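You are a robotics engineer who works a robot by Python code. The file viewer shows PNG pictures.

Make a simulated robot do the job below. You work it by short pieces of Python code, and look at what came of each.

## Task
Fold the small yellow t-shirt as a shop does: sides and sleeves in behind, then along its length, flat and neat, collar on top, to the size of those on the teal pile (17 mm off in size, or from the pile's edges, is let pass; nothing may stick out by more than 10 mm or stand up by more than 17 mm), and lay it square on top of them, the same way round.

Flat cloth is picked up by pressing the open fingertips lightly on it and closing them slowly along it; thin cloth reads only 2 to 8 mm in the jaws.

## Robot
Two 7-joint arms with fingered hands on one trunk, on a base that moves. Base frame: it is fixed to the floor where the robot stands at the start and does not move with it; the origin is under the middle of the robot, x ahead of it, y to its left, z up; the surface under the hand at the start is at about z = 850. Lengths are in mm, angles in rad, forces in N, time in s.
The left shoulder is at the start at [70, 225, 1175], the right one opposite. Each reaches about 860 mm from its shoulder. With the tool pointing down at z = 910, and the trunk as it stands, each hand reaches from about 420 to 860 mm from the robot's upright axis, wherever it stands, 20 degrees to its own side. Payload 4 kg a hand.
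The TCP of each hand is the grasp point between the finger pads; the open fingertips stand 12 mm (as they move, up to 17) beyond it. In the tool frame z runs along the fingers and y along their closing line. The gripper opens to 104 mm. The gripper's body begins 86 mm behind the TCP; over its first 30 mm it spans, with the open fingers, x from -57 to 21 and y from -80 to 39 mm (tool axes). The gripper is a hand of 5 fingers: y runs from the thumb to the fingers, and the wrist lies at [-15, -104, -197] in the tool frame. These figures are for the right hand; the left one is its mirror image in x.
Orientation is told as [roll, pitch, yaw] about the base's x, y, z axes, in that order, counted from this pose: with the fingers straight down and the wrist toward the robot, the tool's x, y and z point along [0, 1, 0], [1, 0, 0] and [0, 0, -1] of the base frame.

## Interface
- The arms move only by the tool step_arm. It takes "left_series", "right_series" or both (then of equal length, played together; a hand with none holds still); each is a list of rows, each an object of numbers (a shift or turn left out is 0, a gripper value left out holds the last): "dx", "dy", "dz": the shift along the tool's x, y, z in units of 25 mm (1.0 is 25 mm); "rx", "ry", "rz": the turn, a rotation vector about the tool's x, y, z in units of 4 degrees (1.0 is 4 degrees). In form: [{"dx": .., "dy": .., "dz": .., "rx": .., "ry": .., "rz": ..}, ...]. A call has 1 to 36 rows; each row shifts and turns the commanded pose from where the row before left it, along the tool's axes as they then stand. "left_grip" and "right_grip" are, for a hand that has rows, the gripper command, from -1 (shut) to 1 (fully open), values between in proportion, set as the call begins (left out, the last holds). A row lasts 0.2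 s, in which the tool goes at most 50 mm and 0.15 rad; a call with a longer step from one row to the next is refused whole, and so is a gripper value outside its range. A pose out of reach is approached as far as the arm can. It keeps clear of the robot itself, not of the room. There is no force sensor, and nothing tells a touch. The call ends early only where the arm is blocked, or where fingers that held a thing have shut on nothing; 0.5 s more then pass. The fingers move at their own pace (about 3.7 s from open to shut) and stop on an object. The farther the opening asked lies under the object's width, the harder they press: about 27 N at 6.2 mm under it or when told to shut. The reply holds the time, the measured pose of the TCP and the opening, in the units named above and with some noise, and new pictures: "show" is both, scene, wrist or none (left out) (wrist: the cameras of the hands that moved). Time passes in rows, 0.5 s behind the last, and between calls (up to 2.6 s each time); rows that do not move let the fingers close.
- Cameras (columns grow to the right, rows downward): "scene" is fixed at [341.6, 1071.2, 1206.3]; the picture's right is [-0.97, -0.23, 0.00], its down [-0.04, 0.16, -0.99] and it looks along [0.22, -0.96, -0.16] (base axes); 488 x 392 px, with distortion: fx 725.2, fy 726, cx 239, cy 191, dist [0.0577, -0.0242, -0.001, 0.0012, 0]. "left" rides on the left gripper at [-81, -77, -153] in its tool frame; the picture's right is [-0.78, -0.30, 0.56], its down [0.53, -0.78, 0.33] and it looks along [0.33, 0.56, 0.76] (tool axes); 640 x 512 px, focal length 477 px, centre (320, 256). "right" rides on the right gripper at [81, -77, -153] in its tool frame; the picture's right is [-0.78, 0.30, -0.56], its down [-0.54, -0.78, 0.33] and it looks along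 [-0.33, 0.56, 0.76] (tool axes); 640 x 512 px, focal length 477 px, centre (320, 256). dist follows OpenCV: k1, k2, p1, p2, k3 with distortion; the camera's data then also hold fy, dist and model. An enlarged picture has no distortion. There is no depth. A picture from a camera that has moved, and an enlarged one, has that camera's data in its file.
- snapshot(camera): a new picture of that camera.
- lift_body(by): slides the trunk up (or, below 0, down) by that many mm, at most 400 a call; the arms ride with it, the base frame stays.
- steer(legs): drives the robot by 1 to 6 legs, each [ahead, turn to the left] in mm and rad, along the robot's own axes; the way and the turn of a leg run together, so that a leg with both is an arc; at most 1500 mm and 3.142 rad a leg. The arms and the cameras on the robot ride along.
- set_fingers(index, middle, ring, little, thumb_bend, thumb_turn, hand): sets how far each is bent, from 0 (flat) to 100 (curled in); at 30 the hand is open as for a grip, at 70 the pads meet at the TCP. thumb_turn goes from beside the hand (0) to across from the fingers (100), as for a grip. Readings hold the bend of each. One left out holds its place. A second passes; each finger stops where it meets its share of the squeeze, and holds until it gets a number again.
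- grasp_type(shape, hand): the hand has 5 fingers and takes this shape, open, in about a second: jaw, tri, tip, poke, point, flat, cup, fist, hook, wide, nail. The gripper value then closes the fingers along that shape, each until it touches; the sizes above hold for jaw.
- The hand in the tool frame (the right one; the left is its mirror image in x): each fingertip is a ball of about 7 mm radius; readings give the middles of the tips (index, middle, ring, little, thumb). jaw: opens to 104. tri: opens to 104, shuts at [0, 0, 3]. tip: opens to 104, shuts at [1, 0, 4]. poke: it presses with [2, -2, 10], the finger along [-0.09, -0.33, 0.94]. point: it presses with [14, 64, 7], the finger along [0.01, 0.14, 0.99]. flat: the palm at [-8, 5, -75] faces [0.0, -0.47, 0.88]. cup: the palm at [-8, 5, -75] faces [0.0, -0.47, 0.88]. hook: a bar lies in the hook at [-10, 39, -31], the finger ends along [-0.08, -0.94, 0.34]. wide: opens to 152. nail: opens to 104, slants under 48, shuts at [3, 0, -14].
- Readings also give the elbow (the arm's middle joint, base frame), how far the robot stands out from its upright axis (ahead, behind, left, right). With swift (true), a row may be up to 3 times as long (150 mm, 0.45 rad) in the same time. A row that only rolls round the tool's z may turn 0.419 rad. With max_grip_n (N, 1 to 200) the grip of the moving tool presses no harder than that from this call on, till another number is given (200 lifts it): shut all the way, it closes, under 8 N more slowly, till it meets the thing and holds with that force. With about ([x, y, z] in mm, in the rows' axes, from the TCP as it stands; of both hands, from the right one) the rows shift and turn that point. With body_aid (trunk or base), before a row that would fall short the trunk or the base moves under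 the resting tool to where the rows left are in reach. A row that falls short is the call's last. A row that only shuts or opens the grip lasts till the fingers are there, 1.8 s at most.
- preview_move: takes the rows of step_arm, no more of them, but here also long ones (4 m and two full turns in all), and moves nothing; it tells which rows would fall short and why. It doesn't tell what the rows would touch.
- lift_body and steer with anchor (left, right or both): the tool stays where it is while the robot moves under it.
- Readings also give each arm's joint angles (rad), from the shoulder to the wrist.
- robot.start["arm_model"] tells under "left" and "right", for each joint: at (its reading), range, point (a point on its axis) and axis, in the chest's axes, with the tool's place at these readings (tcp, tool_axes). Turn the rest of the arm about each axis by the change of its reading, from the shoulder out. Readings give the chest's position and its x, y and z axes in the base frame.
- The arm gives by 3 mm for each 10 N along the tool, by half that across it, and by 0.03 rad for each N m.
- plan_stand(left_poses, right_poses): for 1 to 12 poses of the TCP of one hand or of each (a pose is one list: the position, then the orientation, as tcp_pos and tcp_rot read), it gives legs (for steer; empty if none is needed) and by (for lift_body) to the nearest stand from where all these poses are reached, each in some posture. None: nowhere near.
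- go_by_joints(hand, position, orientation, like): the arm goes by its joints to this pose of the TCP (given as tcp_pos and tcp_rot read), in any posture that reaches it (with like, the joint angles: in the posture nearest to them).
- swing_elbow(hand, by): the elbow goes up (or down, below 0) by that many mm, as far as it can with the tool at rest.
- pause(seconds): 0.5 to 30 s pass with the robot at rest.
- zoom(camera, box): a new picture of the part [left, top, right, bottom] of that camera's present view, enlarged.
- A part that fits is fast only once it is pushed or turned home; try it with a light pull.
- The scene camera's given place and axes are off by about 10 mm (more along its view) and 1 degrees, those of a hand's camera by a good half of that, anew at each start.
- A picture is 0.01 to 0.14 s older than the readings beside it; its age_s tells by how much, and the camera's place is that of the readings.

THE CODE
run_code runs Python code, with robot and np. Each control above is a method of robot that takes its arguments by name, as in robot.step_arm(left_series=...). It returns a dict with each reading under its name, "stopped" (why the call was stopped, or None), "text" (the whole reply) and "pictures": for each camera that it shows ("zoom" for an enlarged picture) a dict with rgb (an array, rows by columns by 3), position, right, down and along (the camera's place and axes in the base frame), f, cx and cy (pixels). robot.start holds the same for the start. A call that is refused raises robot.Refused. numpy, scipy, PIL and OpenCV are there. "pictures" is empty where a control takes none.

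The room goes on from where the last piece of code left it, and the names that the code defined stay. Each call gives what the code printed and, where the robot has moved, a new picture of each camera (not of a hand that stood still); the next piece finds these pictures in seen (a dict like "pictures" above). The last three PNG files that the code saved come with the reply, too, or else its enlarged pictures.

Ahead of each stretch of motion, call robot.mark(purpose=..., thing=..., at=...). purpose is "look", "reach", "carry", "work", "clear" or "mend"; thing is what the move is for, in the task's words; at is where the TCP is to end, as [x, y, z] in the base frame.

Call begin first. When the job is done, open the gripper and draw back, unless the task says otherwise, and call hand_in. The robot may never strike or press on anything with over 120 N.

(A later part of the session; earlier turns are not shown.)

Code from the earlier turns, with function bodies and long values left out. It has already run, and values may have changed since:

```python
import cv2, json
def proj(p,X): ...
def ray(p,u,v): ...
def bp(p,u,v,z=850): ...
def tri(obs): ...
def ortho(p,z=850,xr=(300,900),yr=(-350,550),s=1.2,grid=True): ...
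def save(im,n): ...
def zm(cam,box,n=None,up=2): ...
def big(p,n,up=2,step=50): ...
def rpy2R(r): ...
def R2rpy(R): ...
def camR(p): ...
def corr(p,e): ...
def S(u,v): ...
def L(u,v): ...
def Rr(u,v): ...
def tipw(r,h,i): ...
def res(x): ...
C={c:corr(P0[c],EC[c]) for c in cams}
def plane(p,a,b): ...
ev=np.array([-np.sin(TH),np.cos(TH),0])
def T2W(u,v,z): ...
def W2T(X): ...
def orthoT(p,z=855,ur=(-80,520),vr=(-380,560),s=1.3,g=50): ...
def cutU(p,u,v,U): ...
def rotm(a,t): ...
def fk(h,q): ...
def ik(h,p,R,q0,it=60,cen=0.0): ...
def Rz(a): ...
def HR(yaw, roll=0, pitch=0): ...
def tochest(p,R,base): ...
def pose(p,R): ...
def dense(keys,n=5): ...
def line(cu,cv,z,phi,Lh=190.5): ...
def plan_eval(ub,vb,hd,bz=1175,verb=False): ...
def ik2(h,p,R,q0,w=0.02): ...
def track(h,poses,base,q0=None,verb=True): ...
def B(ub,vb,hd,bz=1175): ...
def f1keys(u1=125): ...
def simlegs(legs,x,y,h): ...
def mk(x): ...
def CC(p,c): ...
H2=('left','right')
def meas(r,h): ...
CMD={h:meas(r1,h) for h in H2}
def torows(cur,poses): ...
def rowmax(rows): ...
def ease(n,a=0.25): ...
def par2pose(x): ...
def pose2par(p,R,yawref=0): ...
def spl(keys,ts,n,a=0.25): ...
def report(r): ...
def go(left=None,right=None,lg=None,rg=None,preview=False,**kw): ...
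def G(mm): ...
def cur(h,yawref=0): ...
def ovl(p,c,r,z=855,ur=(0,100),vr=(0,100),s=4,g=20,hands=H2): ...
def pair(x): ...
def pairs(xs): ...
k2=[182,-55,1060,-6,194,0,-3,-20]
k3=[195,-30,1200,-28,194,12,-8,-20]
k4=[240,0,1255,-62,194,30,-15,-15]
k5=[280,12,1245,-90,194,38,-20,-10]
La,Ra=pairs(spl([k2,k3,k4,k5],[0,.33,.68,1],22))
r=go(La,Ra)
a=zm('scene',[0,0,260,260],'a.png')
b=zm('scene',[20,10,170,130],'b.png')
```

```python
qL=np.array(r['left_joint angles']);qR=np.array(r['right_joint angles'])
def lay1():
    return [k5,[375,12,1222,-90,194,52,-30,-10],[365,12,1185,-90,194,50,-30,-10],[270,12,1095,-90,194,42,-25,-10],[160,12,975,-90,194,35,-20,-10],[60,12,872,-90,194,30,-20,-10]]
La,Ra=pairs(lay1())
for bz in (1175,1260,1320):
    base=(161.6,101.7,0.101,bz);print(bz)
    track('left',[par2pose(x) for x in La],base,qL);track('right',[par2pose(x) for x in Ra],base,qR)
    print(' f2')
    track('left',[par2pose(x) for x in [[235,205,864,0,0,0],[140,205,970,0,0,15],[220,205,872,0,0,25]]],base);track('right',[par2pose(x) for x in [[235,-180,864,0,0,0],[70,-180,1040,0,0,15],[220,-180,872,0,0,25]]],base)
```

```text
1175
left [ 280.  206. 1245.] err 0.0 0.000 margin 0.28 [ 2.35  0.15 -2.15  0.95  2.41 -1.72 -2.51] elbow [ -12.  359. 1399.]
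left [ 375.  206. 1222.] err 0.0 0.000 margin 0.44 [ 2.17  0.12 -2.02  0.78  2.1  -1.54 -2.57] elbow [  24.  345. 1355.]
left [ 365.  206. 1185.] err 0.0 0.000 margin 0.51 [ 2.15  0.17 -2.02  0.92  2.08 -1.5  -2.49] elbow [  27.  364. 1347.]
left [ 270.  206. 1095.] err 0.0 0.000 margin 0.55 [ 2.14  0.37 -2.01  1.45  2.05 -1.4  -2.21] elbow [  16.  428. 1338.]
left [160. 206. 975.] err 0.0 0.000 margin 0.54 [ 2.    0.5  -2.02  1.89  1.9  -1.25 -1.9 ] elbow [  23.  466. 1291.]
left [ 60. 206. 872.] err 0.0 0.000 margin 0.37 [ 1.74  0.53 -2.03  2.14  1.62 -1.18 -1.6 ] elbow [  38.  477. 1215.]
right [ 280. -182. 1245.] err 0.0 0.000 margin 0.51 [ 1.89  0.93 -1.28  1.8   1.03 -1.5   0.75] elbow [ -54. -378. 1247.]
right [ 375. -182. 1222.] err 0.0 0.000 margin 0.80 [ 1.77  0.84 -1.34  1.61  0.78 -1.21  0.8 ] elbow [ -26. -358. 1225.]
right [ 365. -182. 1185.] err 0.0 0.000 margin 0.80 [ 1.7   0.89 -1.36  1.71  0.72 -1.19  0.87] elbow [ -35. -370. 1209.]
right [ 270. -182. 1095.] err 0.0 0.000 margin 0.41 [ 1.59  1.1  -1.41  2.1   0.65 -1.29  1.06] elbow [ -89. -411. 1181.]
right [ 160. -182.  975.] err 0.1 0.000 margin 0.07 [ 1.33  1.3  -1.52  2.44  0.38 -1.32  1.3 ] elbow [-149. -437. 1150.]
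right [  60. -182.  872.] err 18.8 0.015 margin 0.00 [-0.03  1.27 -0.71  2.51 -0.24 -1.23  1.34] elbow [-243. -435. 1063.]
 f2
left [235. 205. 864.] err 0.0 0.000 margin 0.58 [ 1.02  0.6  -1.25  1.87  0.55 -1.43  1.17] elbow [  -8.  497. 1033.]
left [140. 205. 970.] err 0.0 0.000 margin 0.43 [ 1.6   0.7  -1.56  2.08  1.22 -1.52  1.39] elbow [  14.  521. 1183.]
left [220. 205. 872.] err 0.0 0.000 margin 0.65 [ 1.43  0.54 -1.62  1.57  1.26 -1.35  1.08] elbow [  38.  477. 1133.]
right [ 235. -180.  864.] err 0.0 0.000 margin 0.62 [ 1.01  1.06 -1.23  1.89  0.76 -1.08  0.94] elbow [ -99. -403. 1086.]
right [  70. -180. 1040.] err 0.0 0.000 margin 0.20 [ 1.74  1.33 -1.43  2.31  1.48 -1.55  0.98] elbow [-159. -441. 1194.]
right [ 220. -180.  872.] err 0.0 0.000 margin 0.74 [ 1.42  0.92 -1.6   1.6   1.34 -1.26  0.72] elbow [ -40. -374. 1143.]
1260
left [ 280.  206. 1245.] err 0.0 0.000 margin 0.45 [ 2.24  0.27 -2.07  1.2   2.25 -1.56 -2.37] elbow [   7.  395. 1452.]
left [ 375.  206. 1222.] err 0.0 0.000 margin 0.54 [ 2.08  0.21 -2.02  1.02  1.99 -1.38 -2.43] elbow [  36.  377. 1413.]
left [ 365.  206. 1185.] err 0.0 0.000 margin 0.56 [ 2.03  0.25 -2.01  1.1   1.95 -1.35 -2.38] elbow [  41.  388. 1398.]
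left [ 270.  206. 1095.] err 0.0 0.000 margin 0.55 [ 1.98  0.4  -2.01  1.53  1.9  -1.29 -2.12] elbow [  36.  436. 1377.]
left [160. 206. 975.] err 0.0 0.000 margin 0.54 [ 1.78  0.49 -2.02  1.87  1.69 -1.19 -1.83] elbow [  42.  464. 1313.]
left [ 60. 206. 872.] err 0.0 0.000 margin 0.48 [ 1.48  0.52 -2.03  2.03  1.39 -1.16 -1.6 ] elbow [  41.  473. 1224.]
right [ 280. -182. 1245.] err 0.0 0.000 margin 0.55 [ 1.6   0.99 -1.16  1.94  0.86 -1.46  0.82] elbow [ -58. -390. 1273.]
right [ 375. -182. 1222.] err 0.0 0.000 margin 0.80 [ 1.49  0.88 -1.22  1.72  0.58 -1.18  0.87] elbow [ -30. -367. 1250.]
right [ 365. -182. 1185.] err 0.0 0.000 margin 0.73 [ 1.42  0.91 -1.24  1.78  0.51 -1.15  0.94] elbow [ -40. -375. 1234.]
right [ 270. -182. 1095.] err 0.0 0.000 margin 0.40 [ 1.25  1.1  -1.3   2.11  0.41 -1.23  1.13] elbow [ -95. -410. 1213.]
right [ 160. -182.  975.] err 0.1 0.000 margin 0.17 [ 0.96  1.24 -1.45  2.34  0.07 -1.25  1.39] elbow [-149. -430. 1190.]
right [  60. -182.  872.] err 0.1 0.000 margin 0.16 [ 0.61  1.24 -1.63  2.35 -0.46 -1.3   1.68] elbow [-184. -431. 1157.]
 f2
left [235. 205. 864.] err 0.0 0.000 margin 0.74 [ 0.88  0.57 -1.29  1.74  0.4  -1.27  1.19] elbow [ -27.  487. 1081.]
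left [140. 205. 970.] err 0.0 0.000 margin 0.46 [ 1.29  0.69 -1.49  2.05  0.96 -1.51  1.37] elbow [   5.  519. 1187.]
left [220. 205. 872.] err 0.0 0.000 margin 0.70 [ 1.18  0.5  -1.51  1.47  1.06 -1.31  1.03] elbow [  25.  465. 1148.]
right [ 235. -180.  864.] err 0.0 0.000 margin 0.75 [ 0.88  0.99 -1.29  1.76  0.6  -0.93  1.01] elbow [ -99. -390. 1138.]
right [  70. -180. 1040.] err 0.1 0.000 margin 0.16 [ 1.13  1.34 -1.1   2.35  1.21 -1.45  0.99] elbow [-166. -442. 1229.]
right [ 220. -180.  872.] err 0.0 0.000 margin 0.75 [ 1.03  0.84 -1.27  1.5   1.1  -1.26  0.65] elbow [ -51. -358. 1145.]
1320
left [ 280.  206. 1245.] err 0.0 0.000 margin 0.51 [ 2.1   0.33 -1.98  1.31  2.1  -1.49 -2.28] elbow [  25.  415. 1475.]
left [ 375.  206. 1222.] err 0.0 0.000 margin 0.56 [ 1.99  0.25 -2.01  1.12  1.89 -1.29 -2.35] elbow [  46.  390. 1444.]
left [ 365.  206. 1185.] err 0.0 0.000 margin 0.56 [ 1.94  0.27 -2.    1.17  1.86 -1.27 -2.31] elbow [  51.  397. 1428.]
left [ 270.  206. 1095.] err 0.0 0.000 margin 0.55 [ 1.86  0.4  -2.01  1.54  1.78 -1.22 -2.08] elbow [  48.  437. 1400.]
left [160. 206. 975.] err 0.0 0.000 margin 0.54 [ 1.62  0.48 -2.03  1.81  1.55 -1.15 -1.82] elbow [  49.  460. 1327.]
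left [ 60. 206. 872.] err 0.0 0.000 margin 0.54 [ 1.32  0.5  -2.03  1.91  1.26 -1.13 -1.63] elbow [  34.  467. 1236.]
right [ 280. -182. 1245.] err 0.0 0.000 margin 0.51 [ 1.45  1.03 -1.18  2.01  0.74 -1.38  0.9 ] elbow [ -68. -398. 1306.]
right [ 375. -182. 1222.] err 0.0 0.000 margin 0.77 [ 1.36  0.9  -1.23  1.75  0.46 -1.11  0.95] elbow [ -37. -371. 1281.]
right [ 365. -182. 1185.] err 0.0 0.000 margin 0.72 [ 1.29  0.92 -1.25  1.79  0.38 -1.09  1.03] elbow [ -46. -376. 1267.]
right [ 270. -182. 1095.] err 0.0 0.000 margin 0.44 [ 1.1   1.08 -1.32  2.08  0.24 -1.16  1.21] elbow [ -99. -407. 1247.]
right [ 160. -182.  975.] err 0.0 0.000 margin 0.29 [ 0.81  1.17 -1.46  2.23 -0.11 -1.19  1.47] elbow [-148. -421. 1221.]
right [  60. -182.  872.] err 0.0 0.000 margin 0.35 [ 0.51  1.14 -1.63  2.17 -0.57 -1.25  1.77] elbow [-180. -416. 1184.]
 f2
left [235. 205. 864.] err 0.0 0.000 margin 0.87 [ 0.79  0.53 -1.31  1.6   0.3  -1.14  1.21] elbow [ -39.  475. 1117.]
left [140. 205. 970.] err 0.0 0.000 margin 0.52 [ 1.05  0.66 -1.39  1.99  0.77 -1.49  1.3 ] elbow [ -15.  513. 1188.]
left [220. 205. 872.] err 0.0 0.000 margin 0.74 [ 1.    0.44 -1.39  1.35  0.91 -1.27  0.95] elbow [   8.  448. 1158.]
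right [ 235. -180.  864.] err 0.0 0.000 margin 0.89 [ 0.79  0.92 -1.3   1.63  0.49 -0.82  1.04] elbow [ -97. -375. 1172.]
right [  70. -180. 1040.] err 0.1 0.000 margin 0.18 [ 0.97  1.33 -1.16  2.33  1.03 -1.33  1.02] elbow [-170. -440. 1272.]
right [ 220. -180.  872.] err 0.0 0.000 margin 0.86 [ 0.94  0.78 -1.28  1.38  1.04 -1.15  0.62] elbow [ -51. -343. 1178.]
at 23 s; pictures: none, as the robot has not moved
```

```python
r=robot.lift_body(by=125,anchor='both');report(r);print(r['chest position'])
K=[k5,[350,12,1238,-90,194,47,-22,-10],[372,12,1208,-90,194,48,-22,-10],[350,12,1178,-90,194,47,-22,-10],[275,12,1103,-90,194,42,-22,-10],[180,12,1005,-90,194,36,-22,-10]]
ts=[0,90,150,200,310,450]
La,Ra=pairs(spl(K,ts,22,0.2))
go(La,Ra,preview=True)
```

```text
t 25.9 stopped None
left meas [ 280.4  205.2 1243.7  179.8   -0.1   38. ] meas-cmd [ 0.4 -0.8 -1.3 -0.2 -0.1 -0. ] open 0.0 q [2.02, 0.35, -1.79, 1.28, 1.98, -1.63, -2.25]
right meas [ 280.2 -182.5 1243.5   -0.1  -10.2  -19.7] meas-cmd [ 0.2 -0.5 -1.5 -0.1 -0.2  0.3] open 0.0 q [1.5, 1.01, -1.18, 1.99, 0.78, -1.42, 0.87]
[162.1, 101.0, 1298.5]
left 22 [25.707  0.041]
right 22 [25.707  0.01 ]
every row is in reach
left fingertips at the last pose, as now bent (base frame): [[650.0, 265.0, 998.0], [653.0, 246.0, 1000.0], [654.0, 231.0, 1005.0], [648.0, 215.0, 1014.0], [660.0, 259.0, 1006.0]]
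right fingertips at the last pose, as now bent (base frame): [[697.0, -121.0, 1001.0], [694.0, -137.0, 1004.0], [691.0, -154.0, 1008.0], [689.0, -167.0, 1023.0], [685.0, -129.0, 998.0]]
at 26 s; pictures: scene
```

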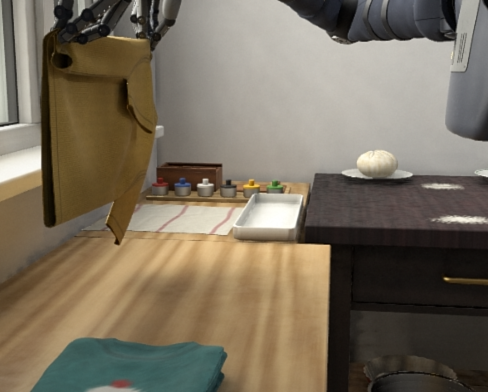

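```python
r=go(La,Ra)
a=zm('scene',[0,140,310,390],'a.png')
```

```text
t 30.7 stopped None
left meas [ 179.7  205.9 1004.5  180.1    0.2   36. ] meas-cmd [-0.3 -0.1 -0.5  0.1  0.2 -0. ] open 0.0 q [1.74, 0.48, -2.02, 1.8, 1.66, -1.18, -1.87]
right meas [ 179.5 -181.2 1004.6   -0.1   -9.8  -22. ] meas-cmd [-0.5  0.8 -0.4 -0.1  0.2 -0. ] open 0.0 q [0.91, 1.19, -1.42, 2.27, 0.01, -1.22, 1.4]
at 31 s; pictures: scene, right, left, a.png
```

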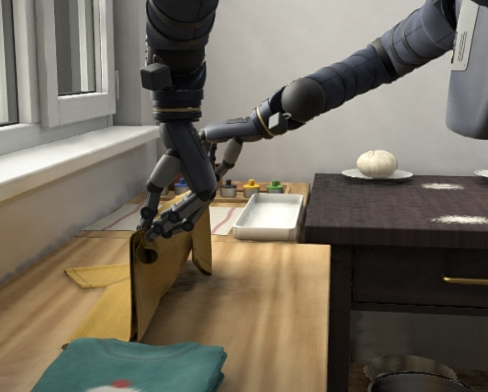

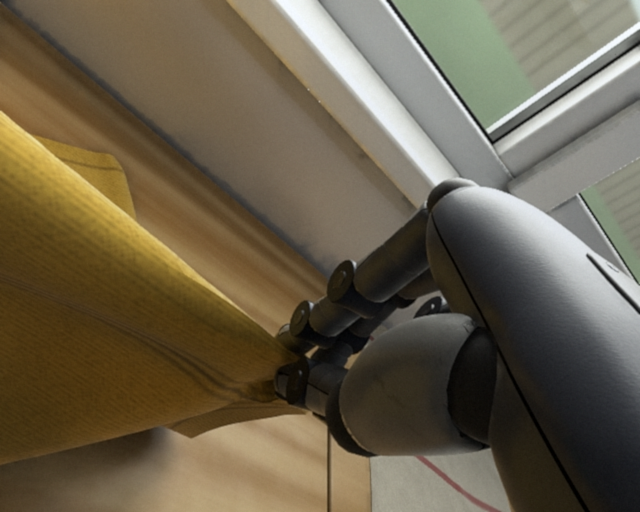

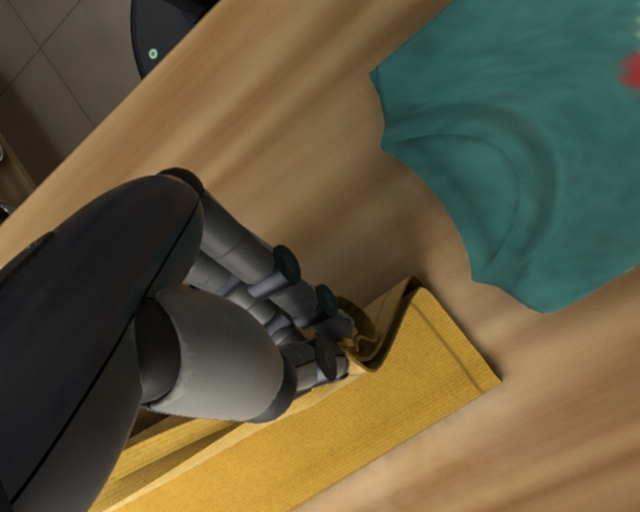

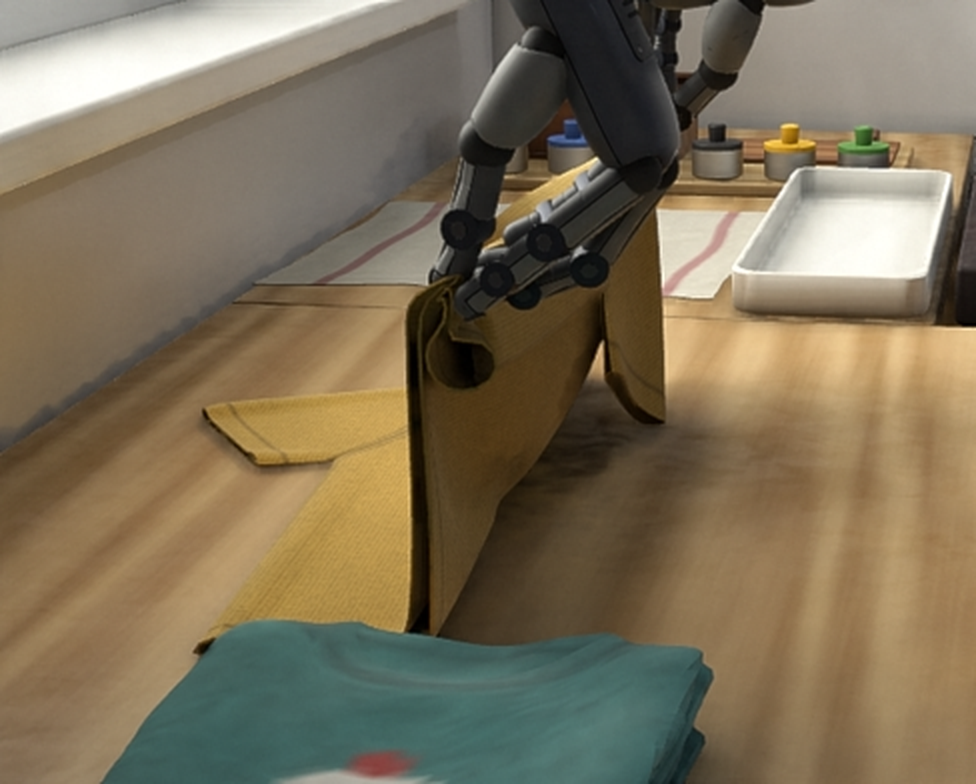

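```python
P4={k:dict(v) for k,v in seen.items()}
def cutV(p,u,v,V):
    d=ray(p,u,v);o=p['position'];t=(V-W2T(o)[1])/(d@ev);return W2T(o+t*d).round()
za=CC(a,'scene')
print('near tip',cutV(za,665/2,422/2,-115),'near low corner',cutV(za,606/2,378/2,-26))
print('far tip',W2T(bp(za,203/2,410/2,854)).round(),'far hem corner',W2T(bp(CC(P4['left'],'left'),501,380,854)).round())
save(orthoT(CC(P4['left'],'left'),z=882,ur=(40,380),vr=(150,450),s=3,g=20),'a.png')
```

```text
near tip [ 156. -115.  854.] near low corner [171. -26. 903.]
far tip [ 411. -105.  854.] far hem corner [289. 230. 854.]
at 31 s; pictures: a.png
```

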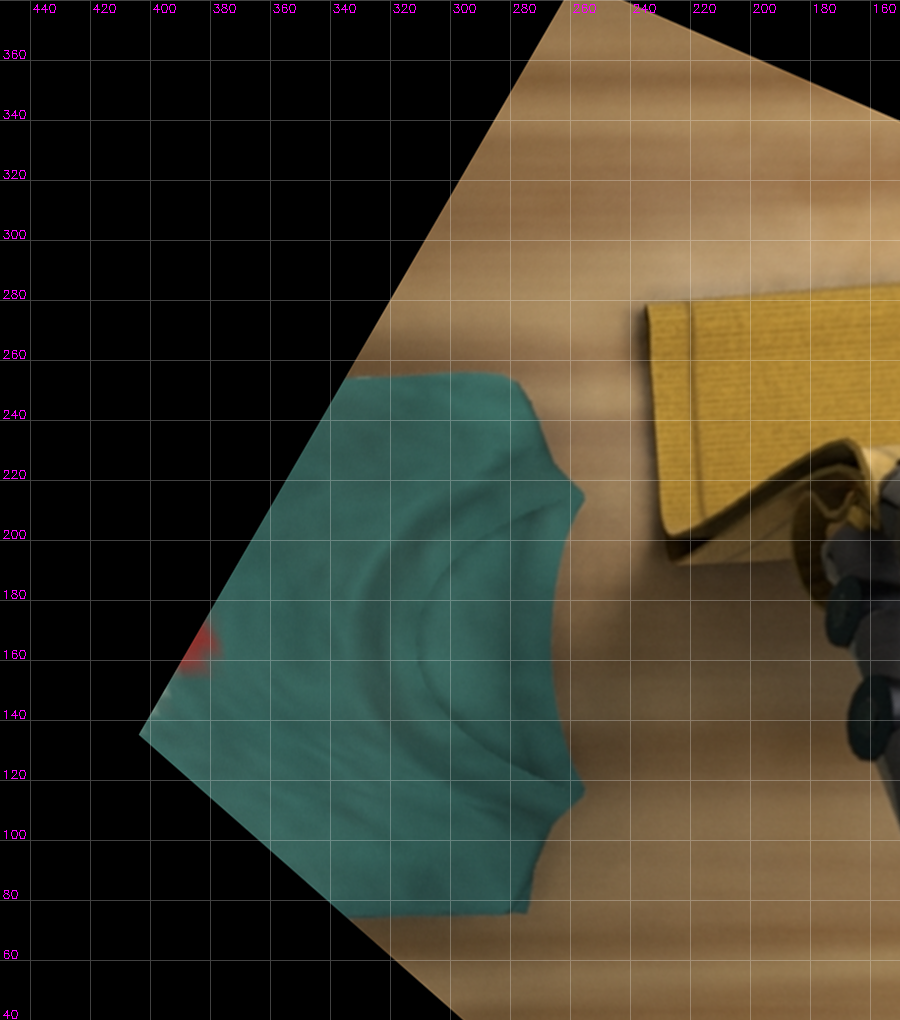

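```python
k6=K[-1]
K2=[k6,[140,12,998,-90,194,34,-22,-10],[100,12,966,-90,194,33,-22,-10],[72,12,938,-90,194,32,-22,-10]]
La,Ra=pairs(spl(K2,[0,41,92,132],9,0.25))
r=go(La,Ra)
a=zm('scene',[60,180,320,390],'a.png')
```

```text
t 33.4 stopped None
left meas [ 72.  205.9 937.3 180.1   0.1  32.3] meas-cmd [-0.  -0.1 -0.7  0.1  0.1  0.3] open 0.0 q [1.64, 0.49, -2.13, 2.06, 1.45, -1.08, -1.57]
right meas [  71.7 -181.5  937.2   -0.1   -9.8  -21.9] meas-cmd [-0.3  0.5 -0.8 -0.1  0.2  0.1] open 0.0 q [0.63, 1.26, -1.59, 2.39, -0.43, -1.31, 1.65]
at 34 s; pictures: scene, right, left, a.png
```

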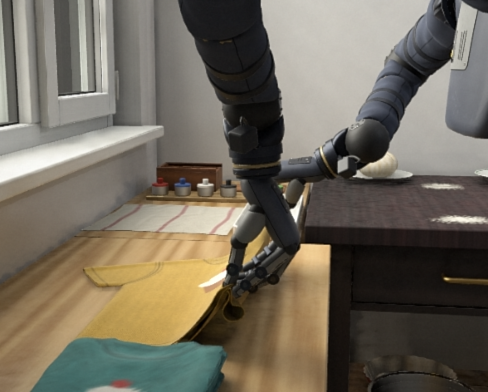

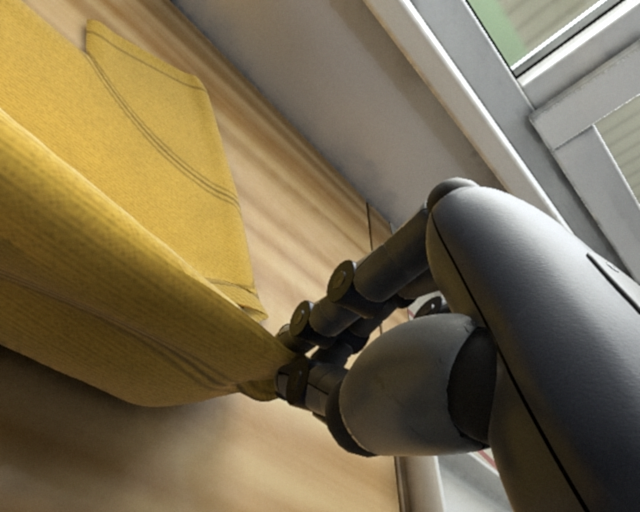

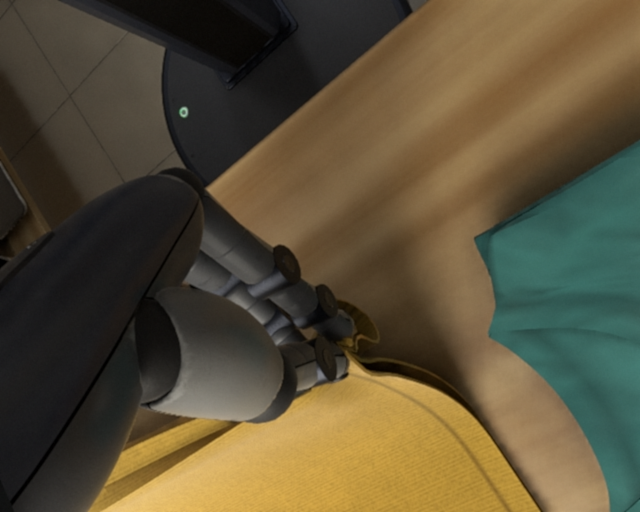

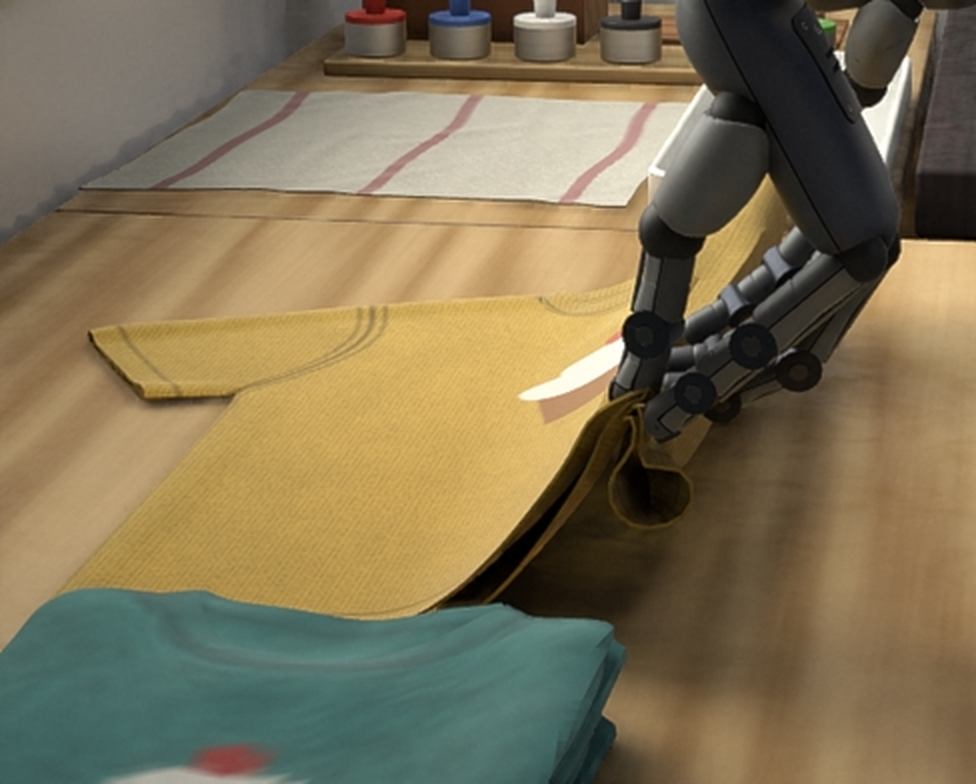

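```python
K3=[K2[-1],[52,12,902,-90,194,31,-22,-10],[30,12,885,-90,194,30,-22,-10],[4,12,875,-90,194,30,-22,-10]]
La,Ra=pairs(spl(K3,[0,41,75,110],9,0.25))
go(La,Ra,preview=True)
r=go(La,Ra)
a=zm('scene',[170,230,370,390],'a.png');b=zm('left',[280,240,480,400]);c=zm('right',[100,290,350,490]);save(np.hstack([b['rgb'],c['rgb']]),'b.png')
```

```text
left 9 [16.186  0.011]
right 9 [16.186  0.   ]
every row is in reach
left fingertips at the last pose, as now bent (base frame): [[474.0, 247.0, 868.0], [477.0, 228.0, 869.0], [479.0, 213.0, 874.0], [474.0, 197.0, 884.0], [484.0, 241.0, 874.0]]
right fingertips at the last pose, as now bent (base frame): [[522.0, -139.0, 871.0], [519.0, -155.0, 874.0], [516.0, -172.0, 878.0], [514.0, -185.0, 893.0], [510.0, -147.0, 868.0]]
t 35.9 stopped None
left meas [  4.1 206.3 874.2 179.9  -0.1  30.1] meas-cmd [ 0.1  0.3 -0.8 -0.1 -0.1  0.1] open 0.0 q [1.47, 0.44, -2.21, 2.12, 1.22, -1.03, -1.37]
right meas [   3.4 -181.4  874.7   -0.3   -9.7  -21.9] meas-cmd [-0.6  0.6 -0.3 -0.3  0.3  0.1] open 0.0 q [0.4, 1.21, -1.69, 2.3, -0.74, -1.37, 1.82]
at 36 s; pictures: scene, right, left, a.png, b.png
```

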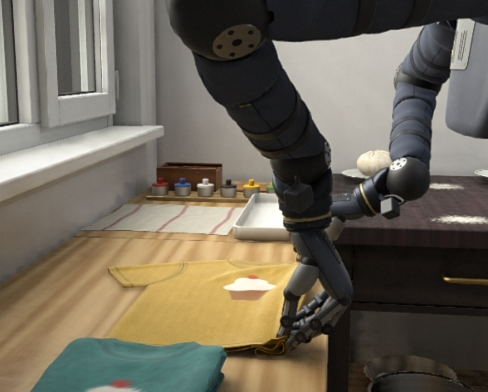

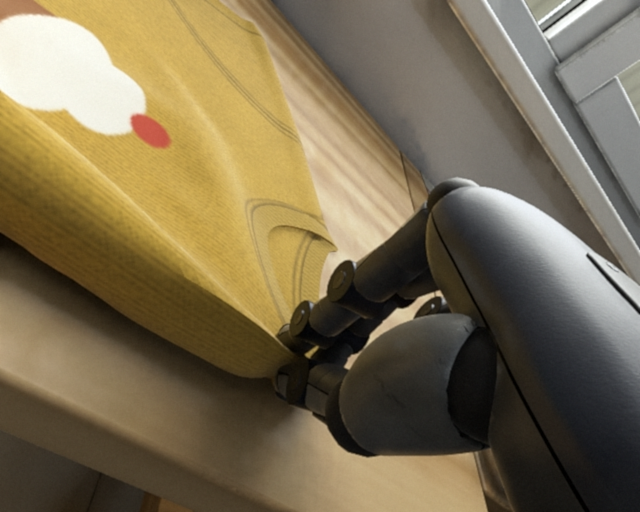

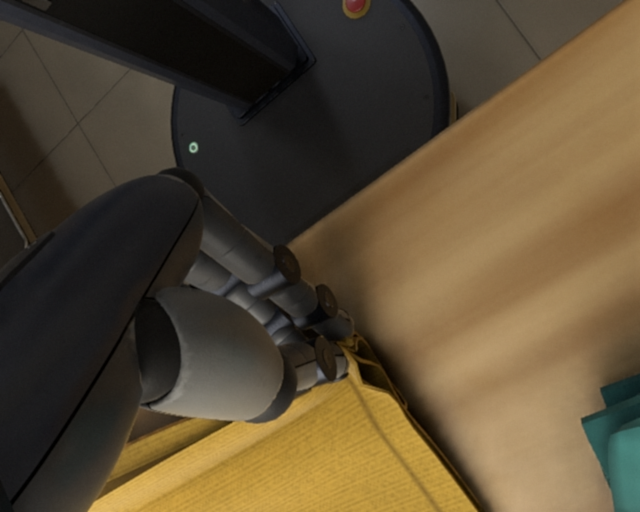

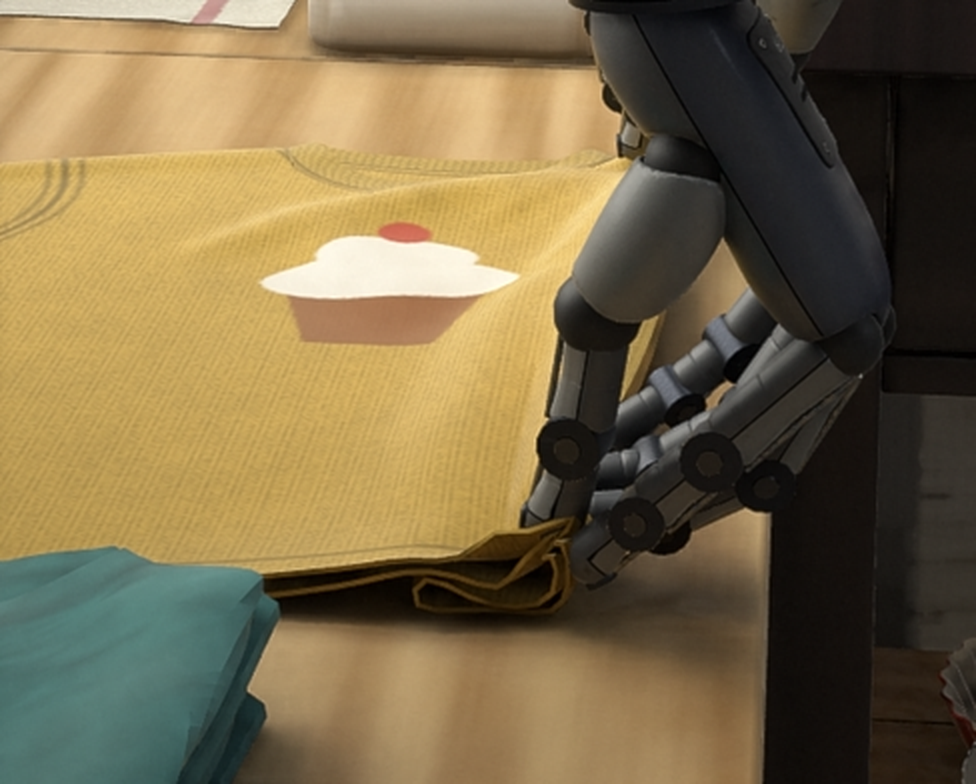

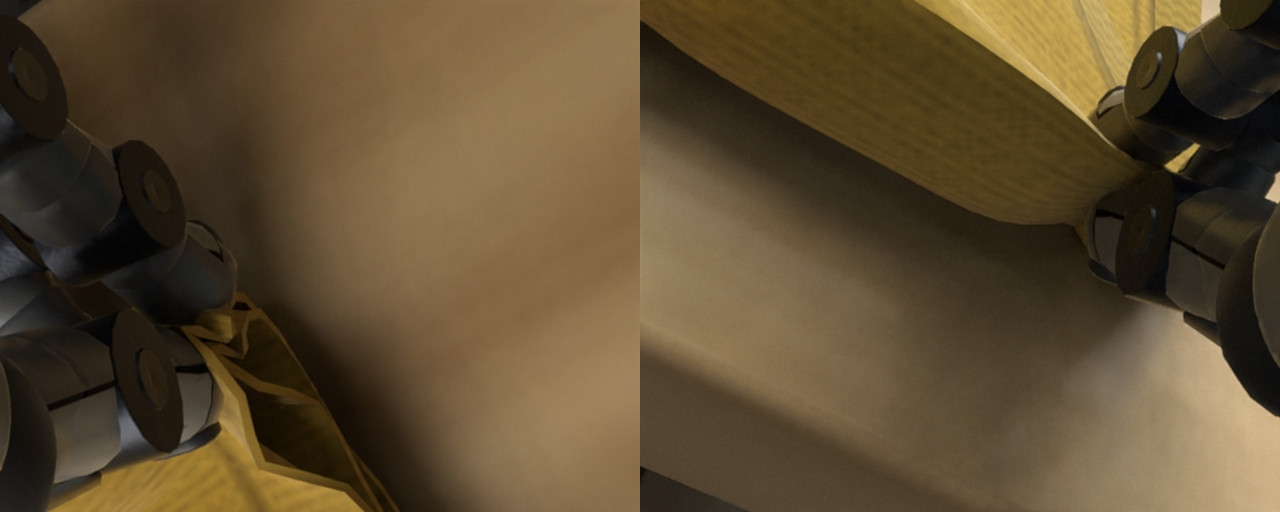

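```python
l0=cur('left',-180);r0=cur('right')
l1=l0+[-3,0,3,0,0,0];r1_=r0+[-3,0,3,0,0,0]
La=[l0,l0,(l0+l1)/2,l1]+list(spl([l1,l0+[-22,0,30,2,0,0],[10,200,980,-150,0,20],[110,190,1030,-80,0,0]],[0,.2,.5,1],21,0.2))
Ra=[r0,r0,(r0+r1_)/2,r1_]+list(spl([r1_,r0+[-20,0,28,0,0,0],[25,-182,965,8,-8,-8],[110,-180,1030,20,0,0]],[0,.2,.5,1],21,0.2))
go(La,Ra,preview=True)
robot.mark(purpose='clear',thing='yellow t-shirt, first side fold',at=[float(x) for x in T2W(110,190,1030)])
r=go(La,Ra,G(44),G(44))
a=zm('scene',[90,200,340,390],'a.png')
```

```text
left 25 [18.445  0.164]
right 25 [17.197  0.077]
right hand would fall short: row 12, 13, 14, 15, 16, 17, 18, 19, 20, 21 (row 12: joint 4 at its end (1 is at the shoulder); short by 6.0 mm and 0.017 rad; another posture of the arm reaches the last pose; with body_aid the robot looks for a place from which the rows are in reach)
left fingertips at the last pose, as now bent (base frame): [[578.0, 229.0, 1025.0], [597.0, 236.0, 1026.0], [610.0, 243.0, 1030.0], [625.0, 246.0, 1042.0], [582.0, 242.0, 1026.0]]
right fingertips at the last pose, as now bent (base frame): [[622.0, -124.0, 1025.0], [627.0, -141.0, 1027.0], [632.0, -157.0, 1029.0], [641.0, -169.0, 1042.0], [613.0, -136.0, 1026.0]]
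Traceback (most recent call last):
  File "code31", line 8, in <module>
    r=go(La,Ra,G(44),G(44))
  File "code14", line 40, in go
    r=robot.step_arm(**a,**kw);CMD.update(ends);LOG.append(r);report(r)
Refused: row 20 steps farther than a row can; nothing moved
at 36 s; pictures: scene
```

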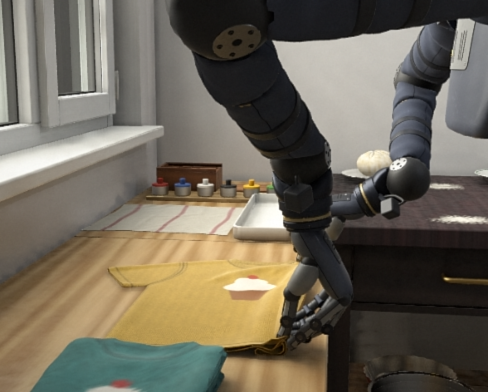

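```python
def ok(La,Ra):
    a={}
    for h,ps in(('left',La),('right',Ra)):
        if ps is None: continue
        a[h+'_series']=torows(CMD[h],[par2pose(x) for x in ps]);m=rowmax(a[h+'_series']);print(h,len(ps),np.round(m,3))
        if m[0]>49.5 or m[1]>0.149: print('TOO LONG');return False
    t=robot.preview_move(**a)['text'];good='every row is in reach' in t
    if not good: print(t)
    return good
La=[l0,l0,(l0+l1)/2,l1]+list(spl([l1,l0+[-22,0,30,4,0,0],[15,200,975,-146,0,18],[110,190,1030,-85,0,0]],[0,.2,.5,1],22,0.2))
Ra=[r0,r0,(r0+r1_)/2,r1_]+list(spl([r1_,r0+[-20,0,28,0,0,6],[30,-185,960,15,-5,8],[130,-180,1030,20,0,5]],[0,.2,.5,1],22,0.2))
if ok(La,Ra):
    r=go(La,Ra,G(44),G(44))
    a=zm('scene',[90,200,340,390],'a.png')
```

```text
left 26 [17.016  0.132]
right 26 [16.214  0.129]
right hand would fall short: row 12 (row 12: joint 4 at its end (1 is at the shoulder); short by 10.0 mm and 0.087 rad; another posture of the arm reaches the last pose; with body_aid the robot looks for a place from which the rows are in reach)
left fingertips at the last pose, as now bent (base frame): [[578.0, 229.0, 1024.0], [597.0, 235.0, 1025.0], [611.0, 241.0, 1029.0], [626.0, 243.0, 1041.0], [582.0, 242.0, 1025.0]]
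right fingertips at the last pose, as now bent (base frame): [[642.0, -122.0, 1024.0], [647.0, -139.0, 1026.0], [652.0, -155.0, 1028.0], [662.0, -167.0, 1041.0], [633.0, -134.0, 1026.0]]
at 36 s; pictures: scene
```

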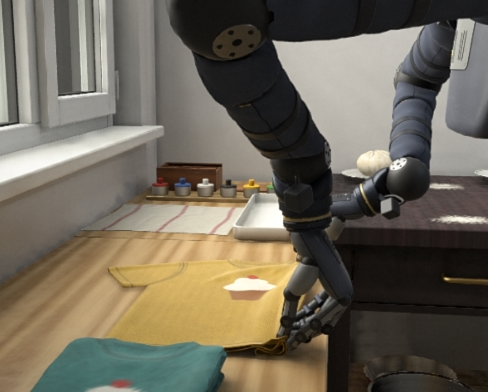

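```python
Ra=[r0,r0,(r0+r1_)/2,r1_]+list(spl([r1_,r0+[-18,-6,24,0,3,4],[45,-225,945,12,2,5],[140,-200,1030,20,0,5]],[0,.2,.52,1],22,0.2))
if ok(La,Ra):
    r=go(La,Ra,G(44),G(44))
    a=zm('scene',[90,200,340,390],'a.png')
```

```text
left 26 [17.016  0.132]
right 26 [18.054  0.118]
t 42.8 stopped None
left meas [ 110.4  189.9 1028.6  -85.1    0.     0. ] meas-cmd [ 0.4 -0.1 -1.4 -0.1  0.   0. ] open 44.5 q [1.62, 0.86, -1.88, 2.01, 1.78, -0.72, -0.49]
right meas [ 139.8 -199.3 1029.5   19.9    0.     4.8] meas-cmd [-0.2  0.7 -0.5 -0.1  0.  -0.2] open 43.1 q [1.06, 1.35, -1.23, 2.13, 1.13, -0.99, 0.51]
at 43 s; pictures: scene, right, left, a.png
```

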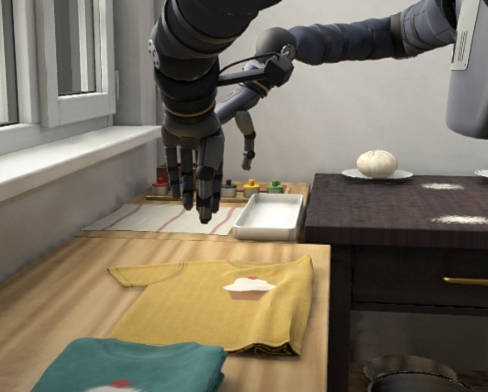

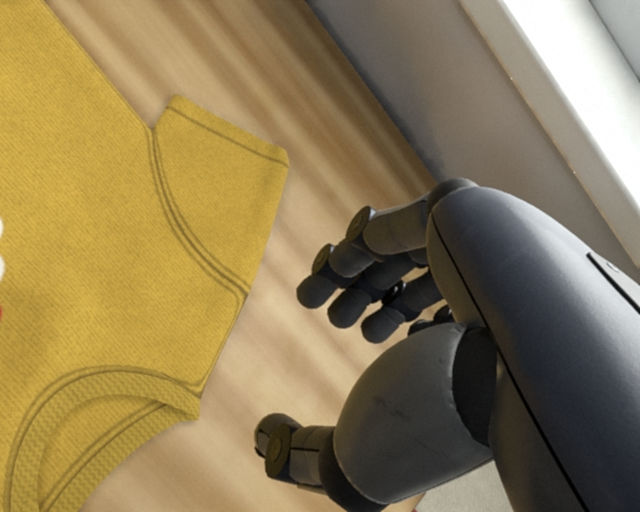

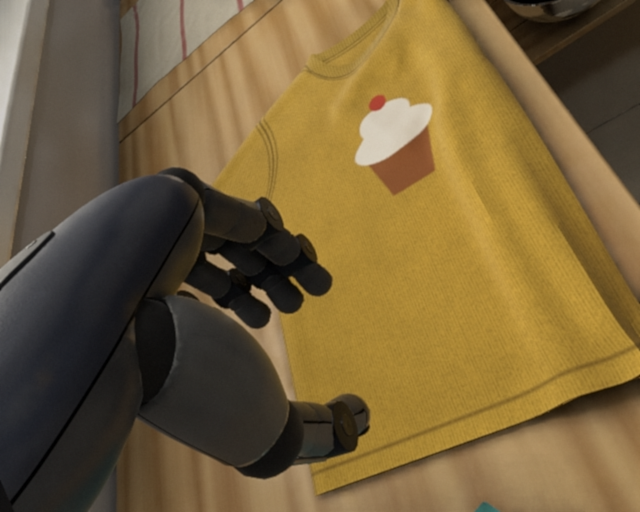

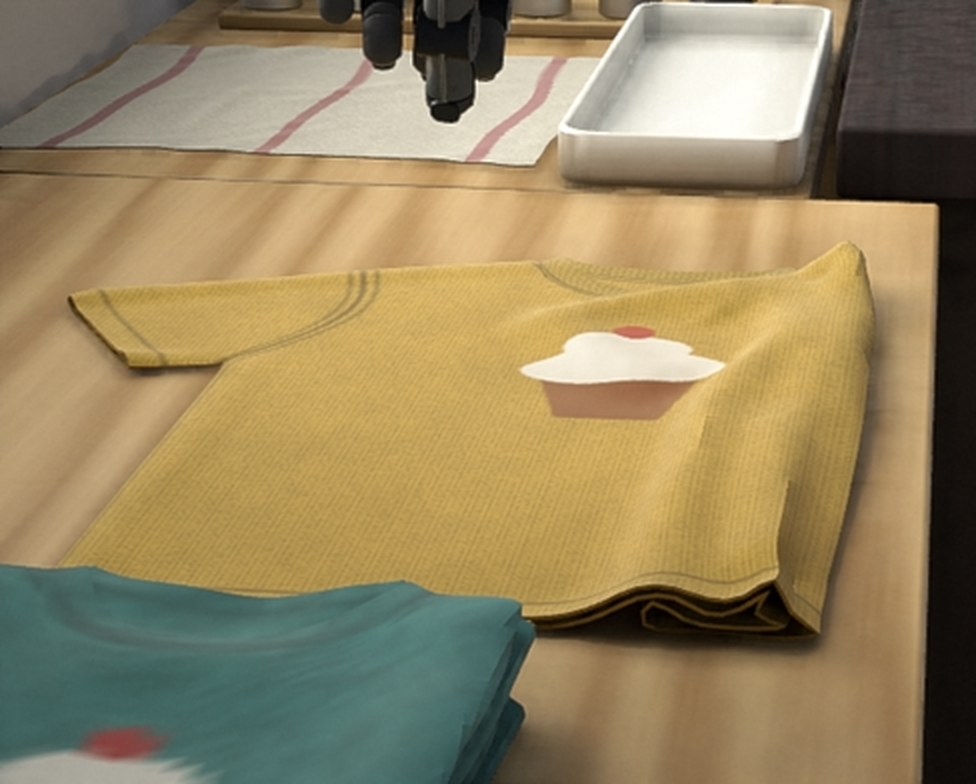

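```python
P5={k:dict(v) for k,v in seen.items()};r5=r
a=zm('scene',[240,315,320,379]);b=zm('scene',[245,240,325,304]);save(np.hstack([cv2.resize(a['rgb'],None,fx=1.5,fy=1.5),cv2.resize(b['rgb'],None,fx=1.5,fy=1.5)]),'a.png')
save(orthoT(CC(P5['left'],'left'),z=856,ur=(-50,380),vr=(-260,280),s=2.2,g=20),'b.png')
save(orthoT(CC(P5['right'],'right'),z=855,ur=(-50,380),vr=(-260,280),s=2.2,g=20),'c.png')
```

```text
at 43 s; pictures: a.png, b.png, c.png
```

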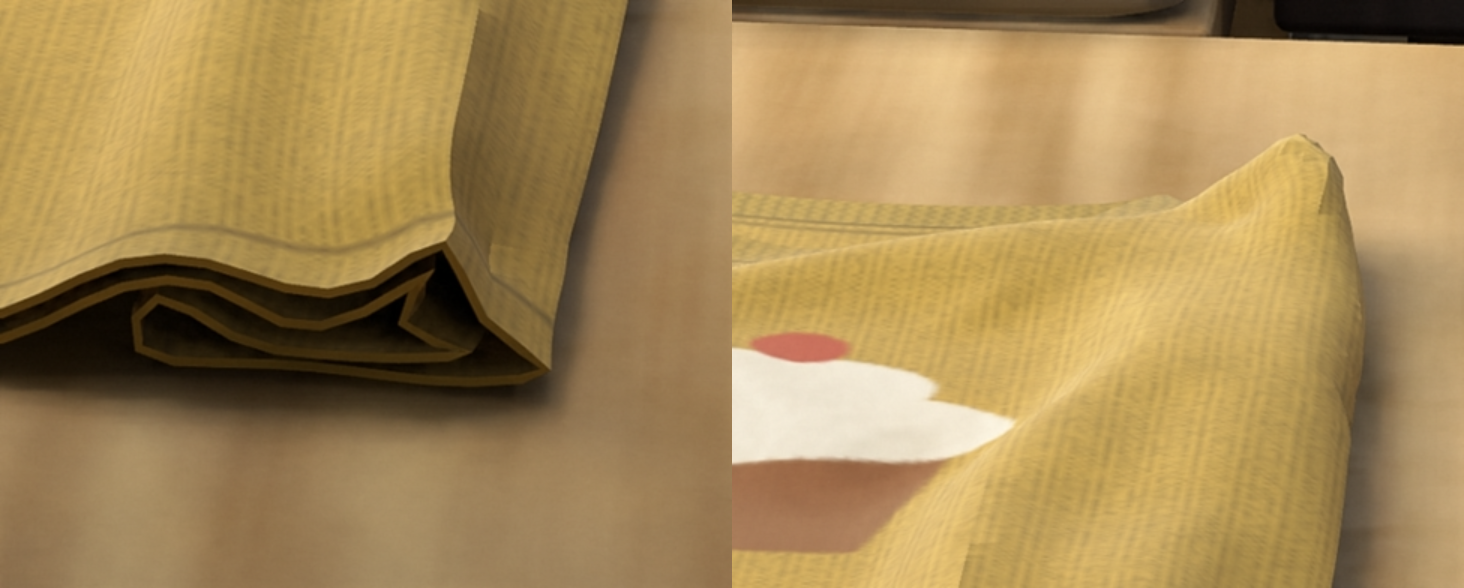

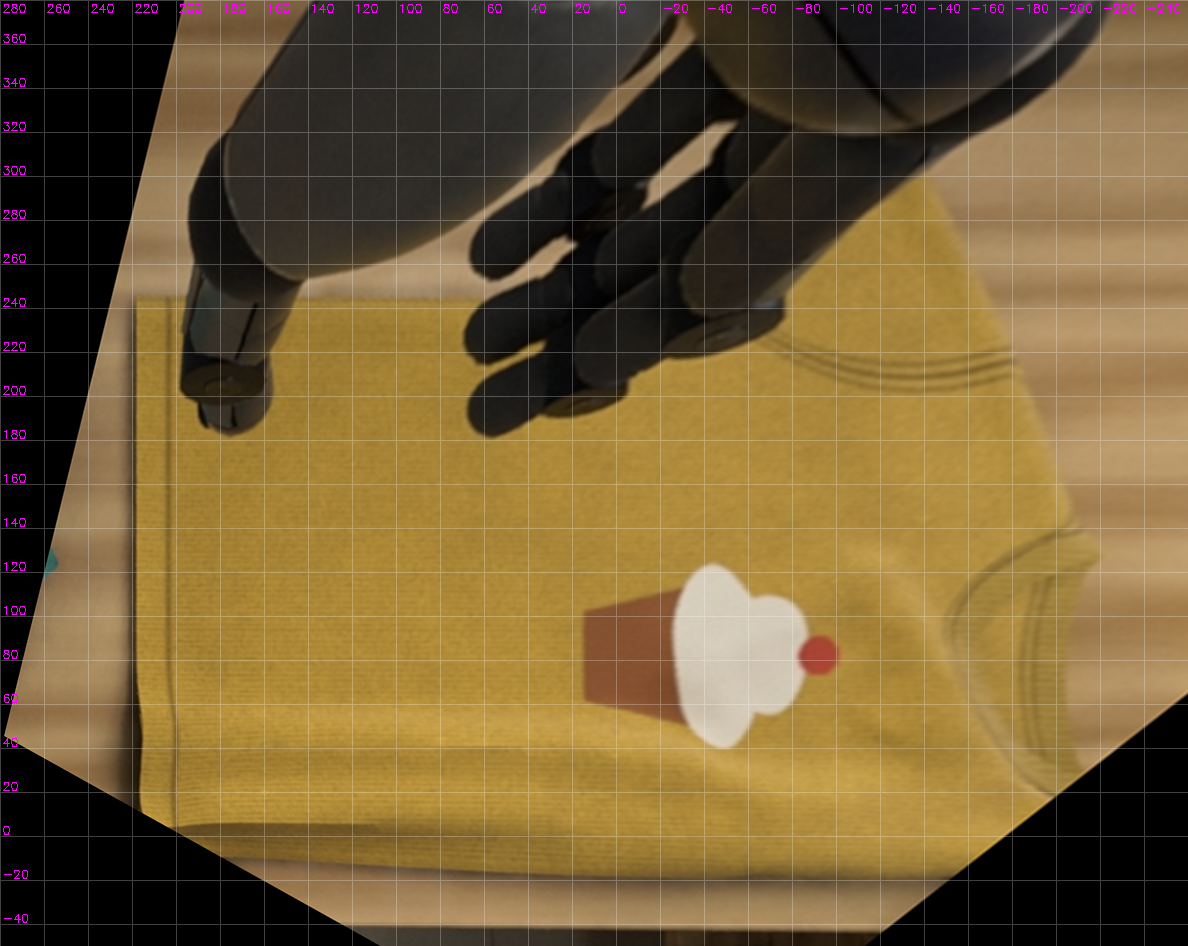

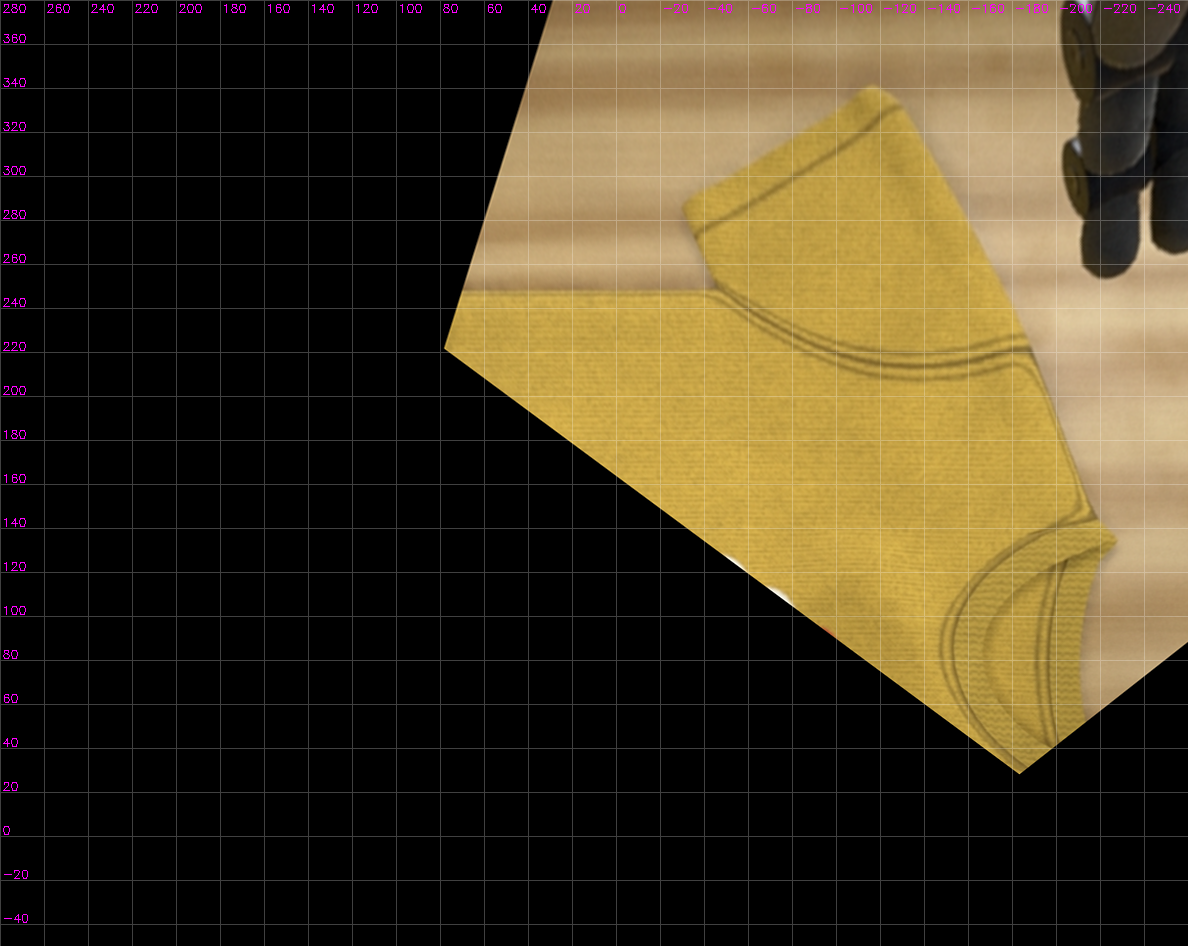

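```python
l0=cur('left',-90);r0=cur('right')
lt=np.array([177,201,866,0,12,-2.]);rt=np.array([177,-178,866,0,-12,-2.])
La=spl([l0,[170,198,925,-18,10,-1],lt+[0,0,14,0,0,0],lt],[0,.62,.88,1],18,0.2)
Ra=spl([r0,[170,-182,925,4,-10,0],rt+[0,0,14,0,0,0],rt],[0,.62,.88,1],18,0.2)
if ok(La,Ra):
    robot.mark(purpose='reach',thing='left fold line of the yellow t-shirt, at hem and shoulder',at=[float(x) for x in T2W(177,201,863)])
    r=go(La,Ra)
    P6={k:dict(v) for k,v in seen.items()}
    pl=robot.snapshot(camera='left')['pictures']['left'];pr=robot.snapshot(camera='right')['pictures']['right']
    save(np.hstack([ovl(pl,'left',r,ur=(90,270),vr=(110,280)),ovl(pr,'right',r,ur=(90,270),vr=(-250,-80))]),'a.png')
    for h in H2: print(h,[W2T(tipw(r,h,i)).round(1) for i in range(5)])
```

```text
left 18 [14.304  0.148]
right 18 [12.95   0.042]
t 46.9 stopped None
left meas [177.9 201.7 865.2   0.1  12.3  -2. ] meas-cmd [ 0.9  0.7 -0.8  0.1  0.3 -0. ] open 44.5 q [1.12, 0.49, -1.81, 1.8, 0.34, -1.43, 1.56]
right meas [ 176.3 -176.9  866.    -0.1  -11.9   -1.8] meas-cmd [-0.7  1.1  0.  -0.1  0.1  0.2] open 43.1 q [0.76, 0.97, -1.37, 1.92, 0.24, -1.14, 1.19]
left [array([206.7, 196.1, 861.1]), array([207.5, 213.3, 864.7]), array([207. , 229. , 871.6]), array([208.4, 241.1, 887.6]), array([148.1, 202.7, 861.9])]
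right [array([ 206.1, -172.1,  861.4]), array([ 204.8, -188.6,  865. ]), array([ 205.6, -204.2,  871.9]), array([ 206.9, -216.5,  887.5]), array([ 146.2, -176.8,  862.5])]
at 47 s; pictures: scene, right, left, a.png
```

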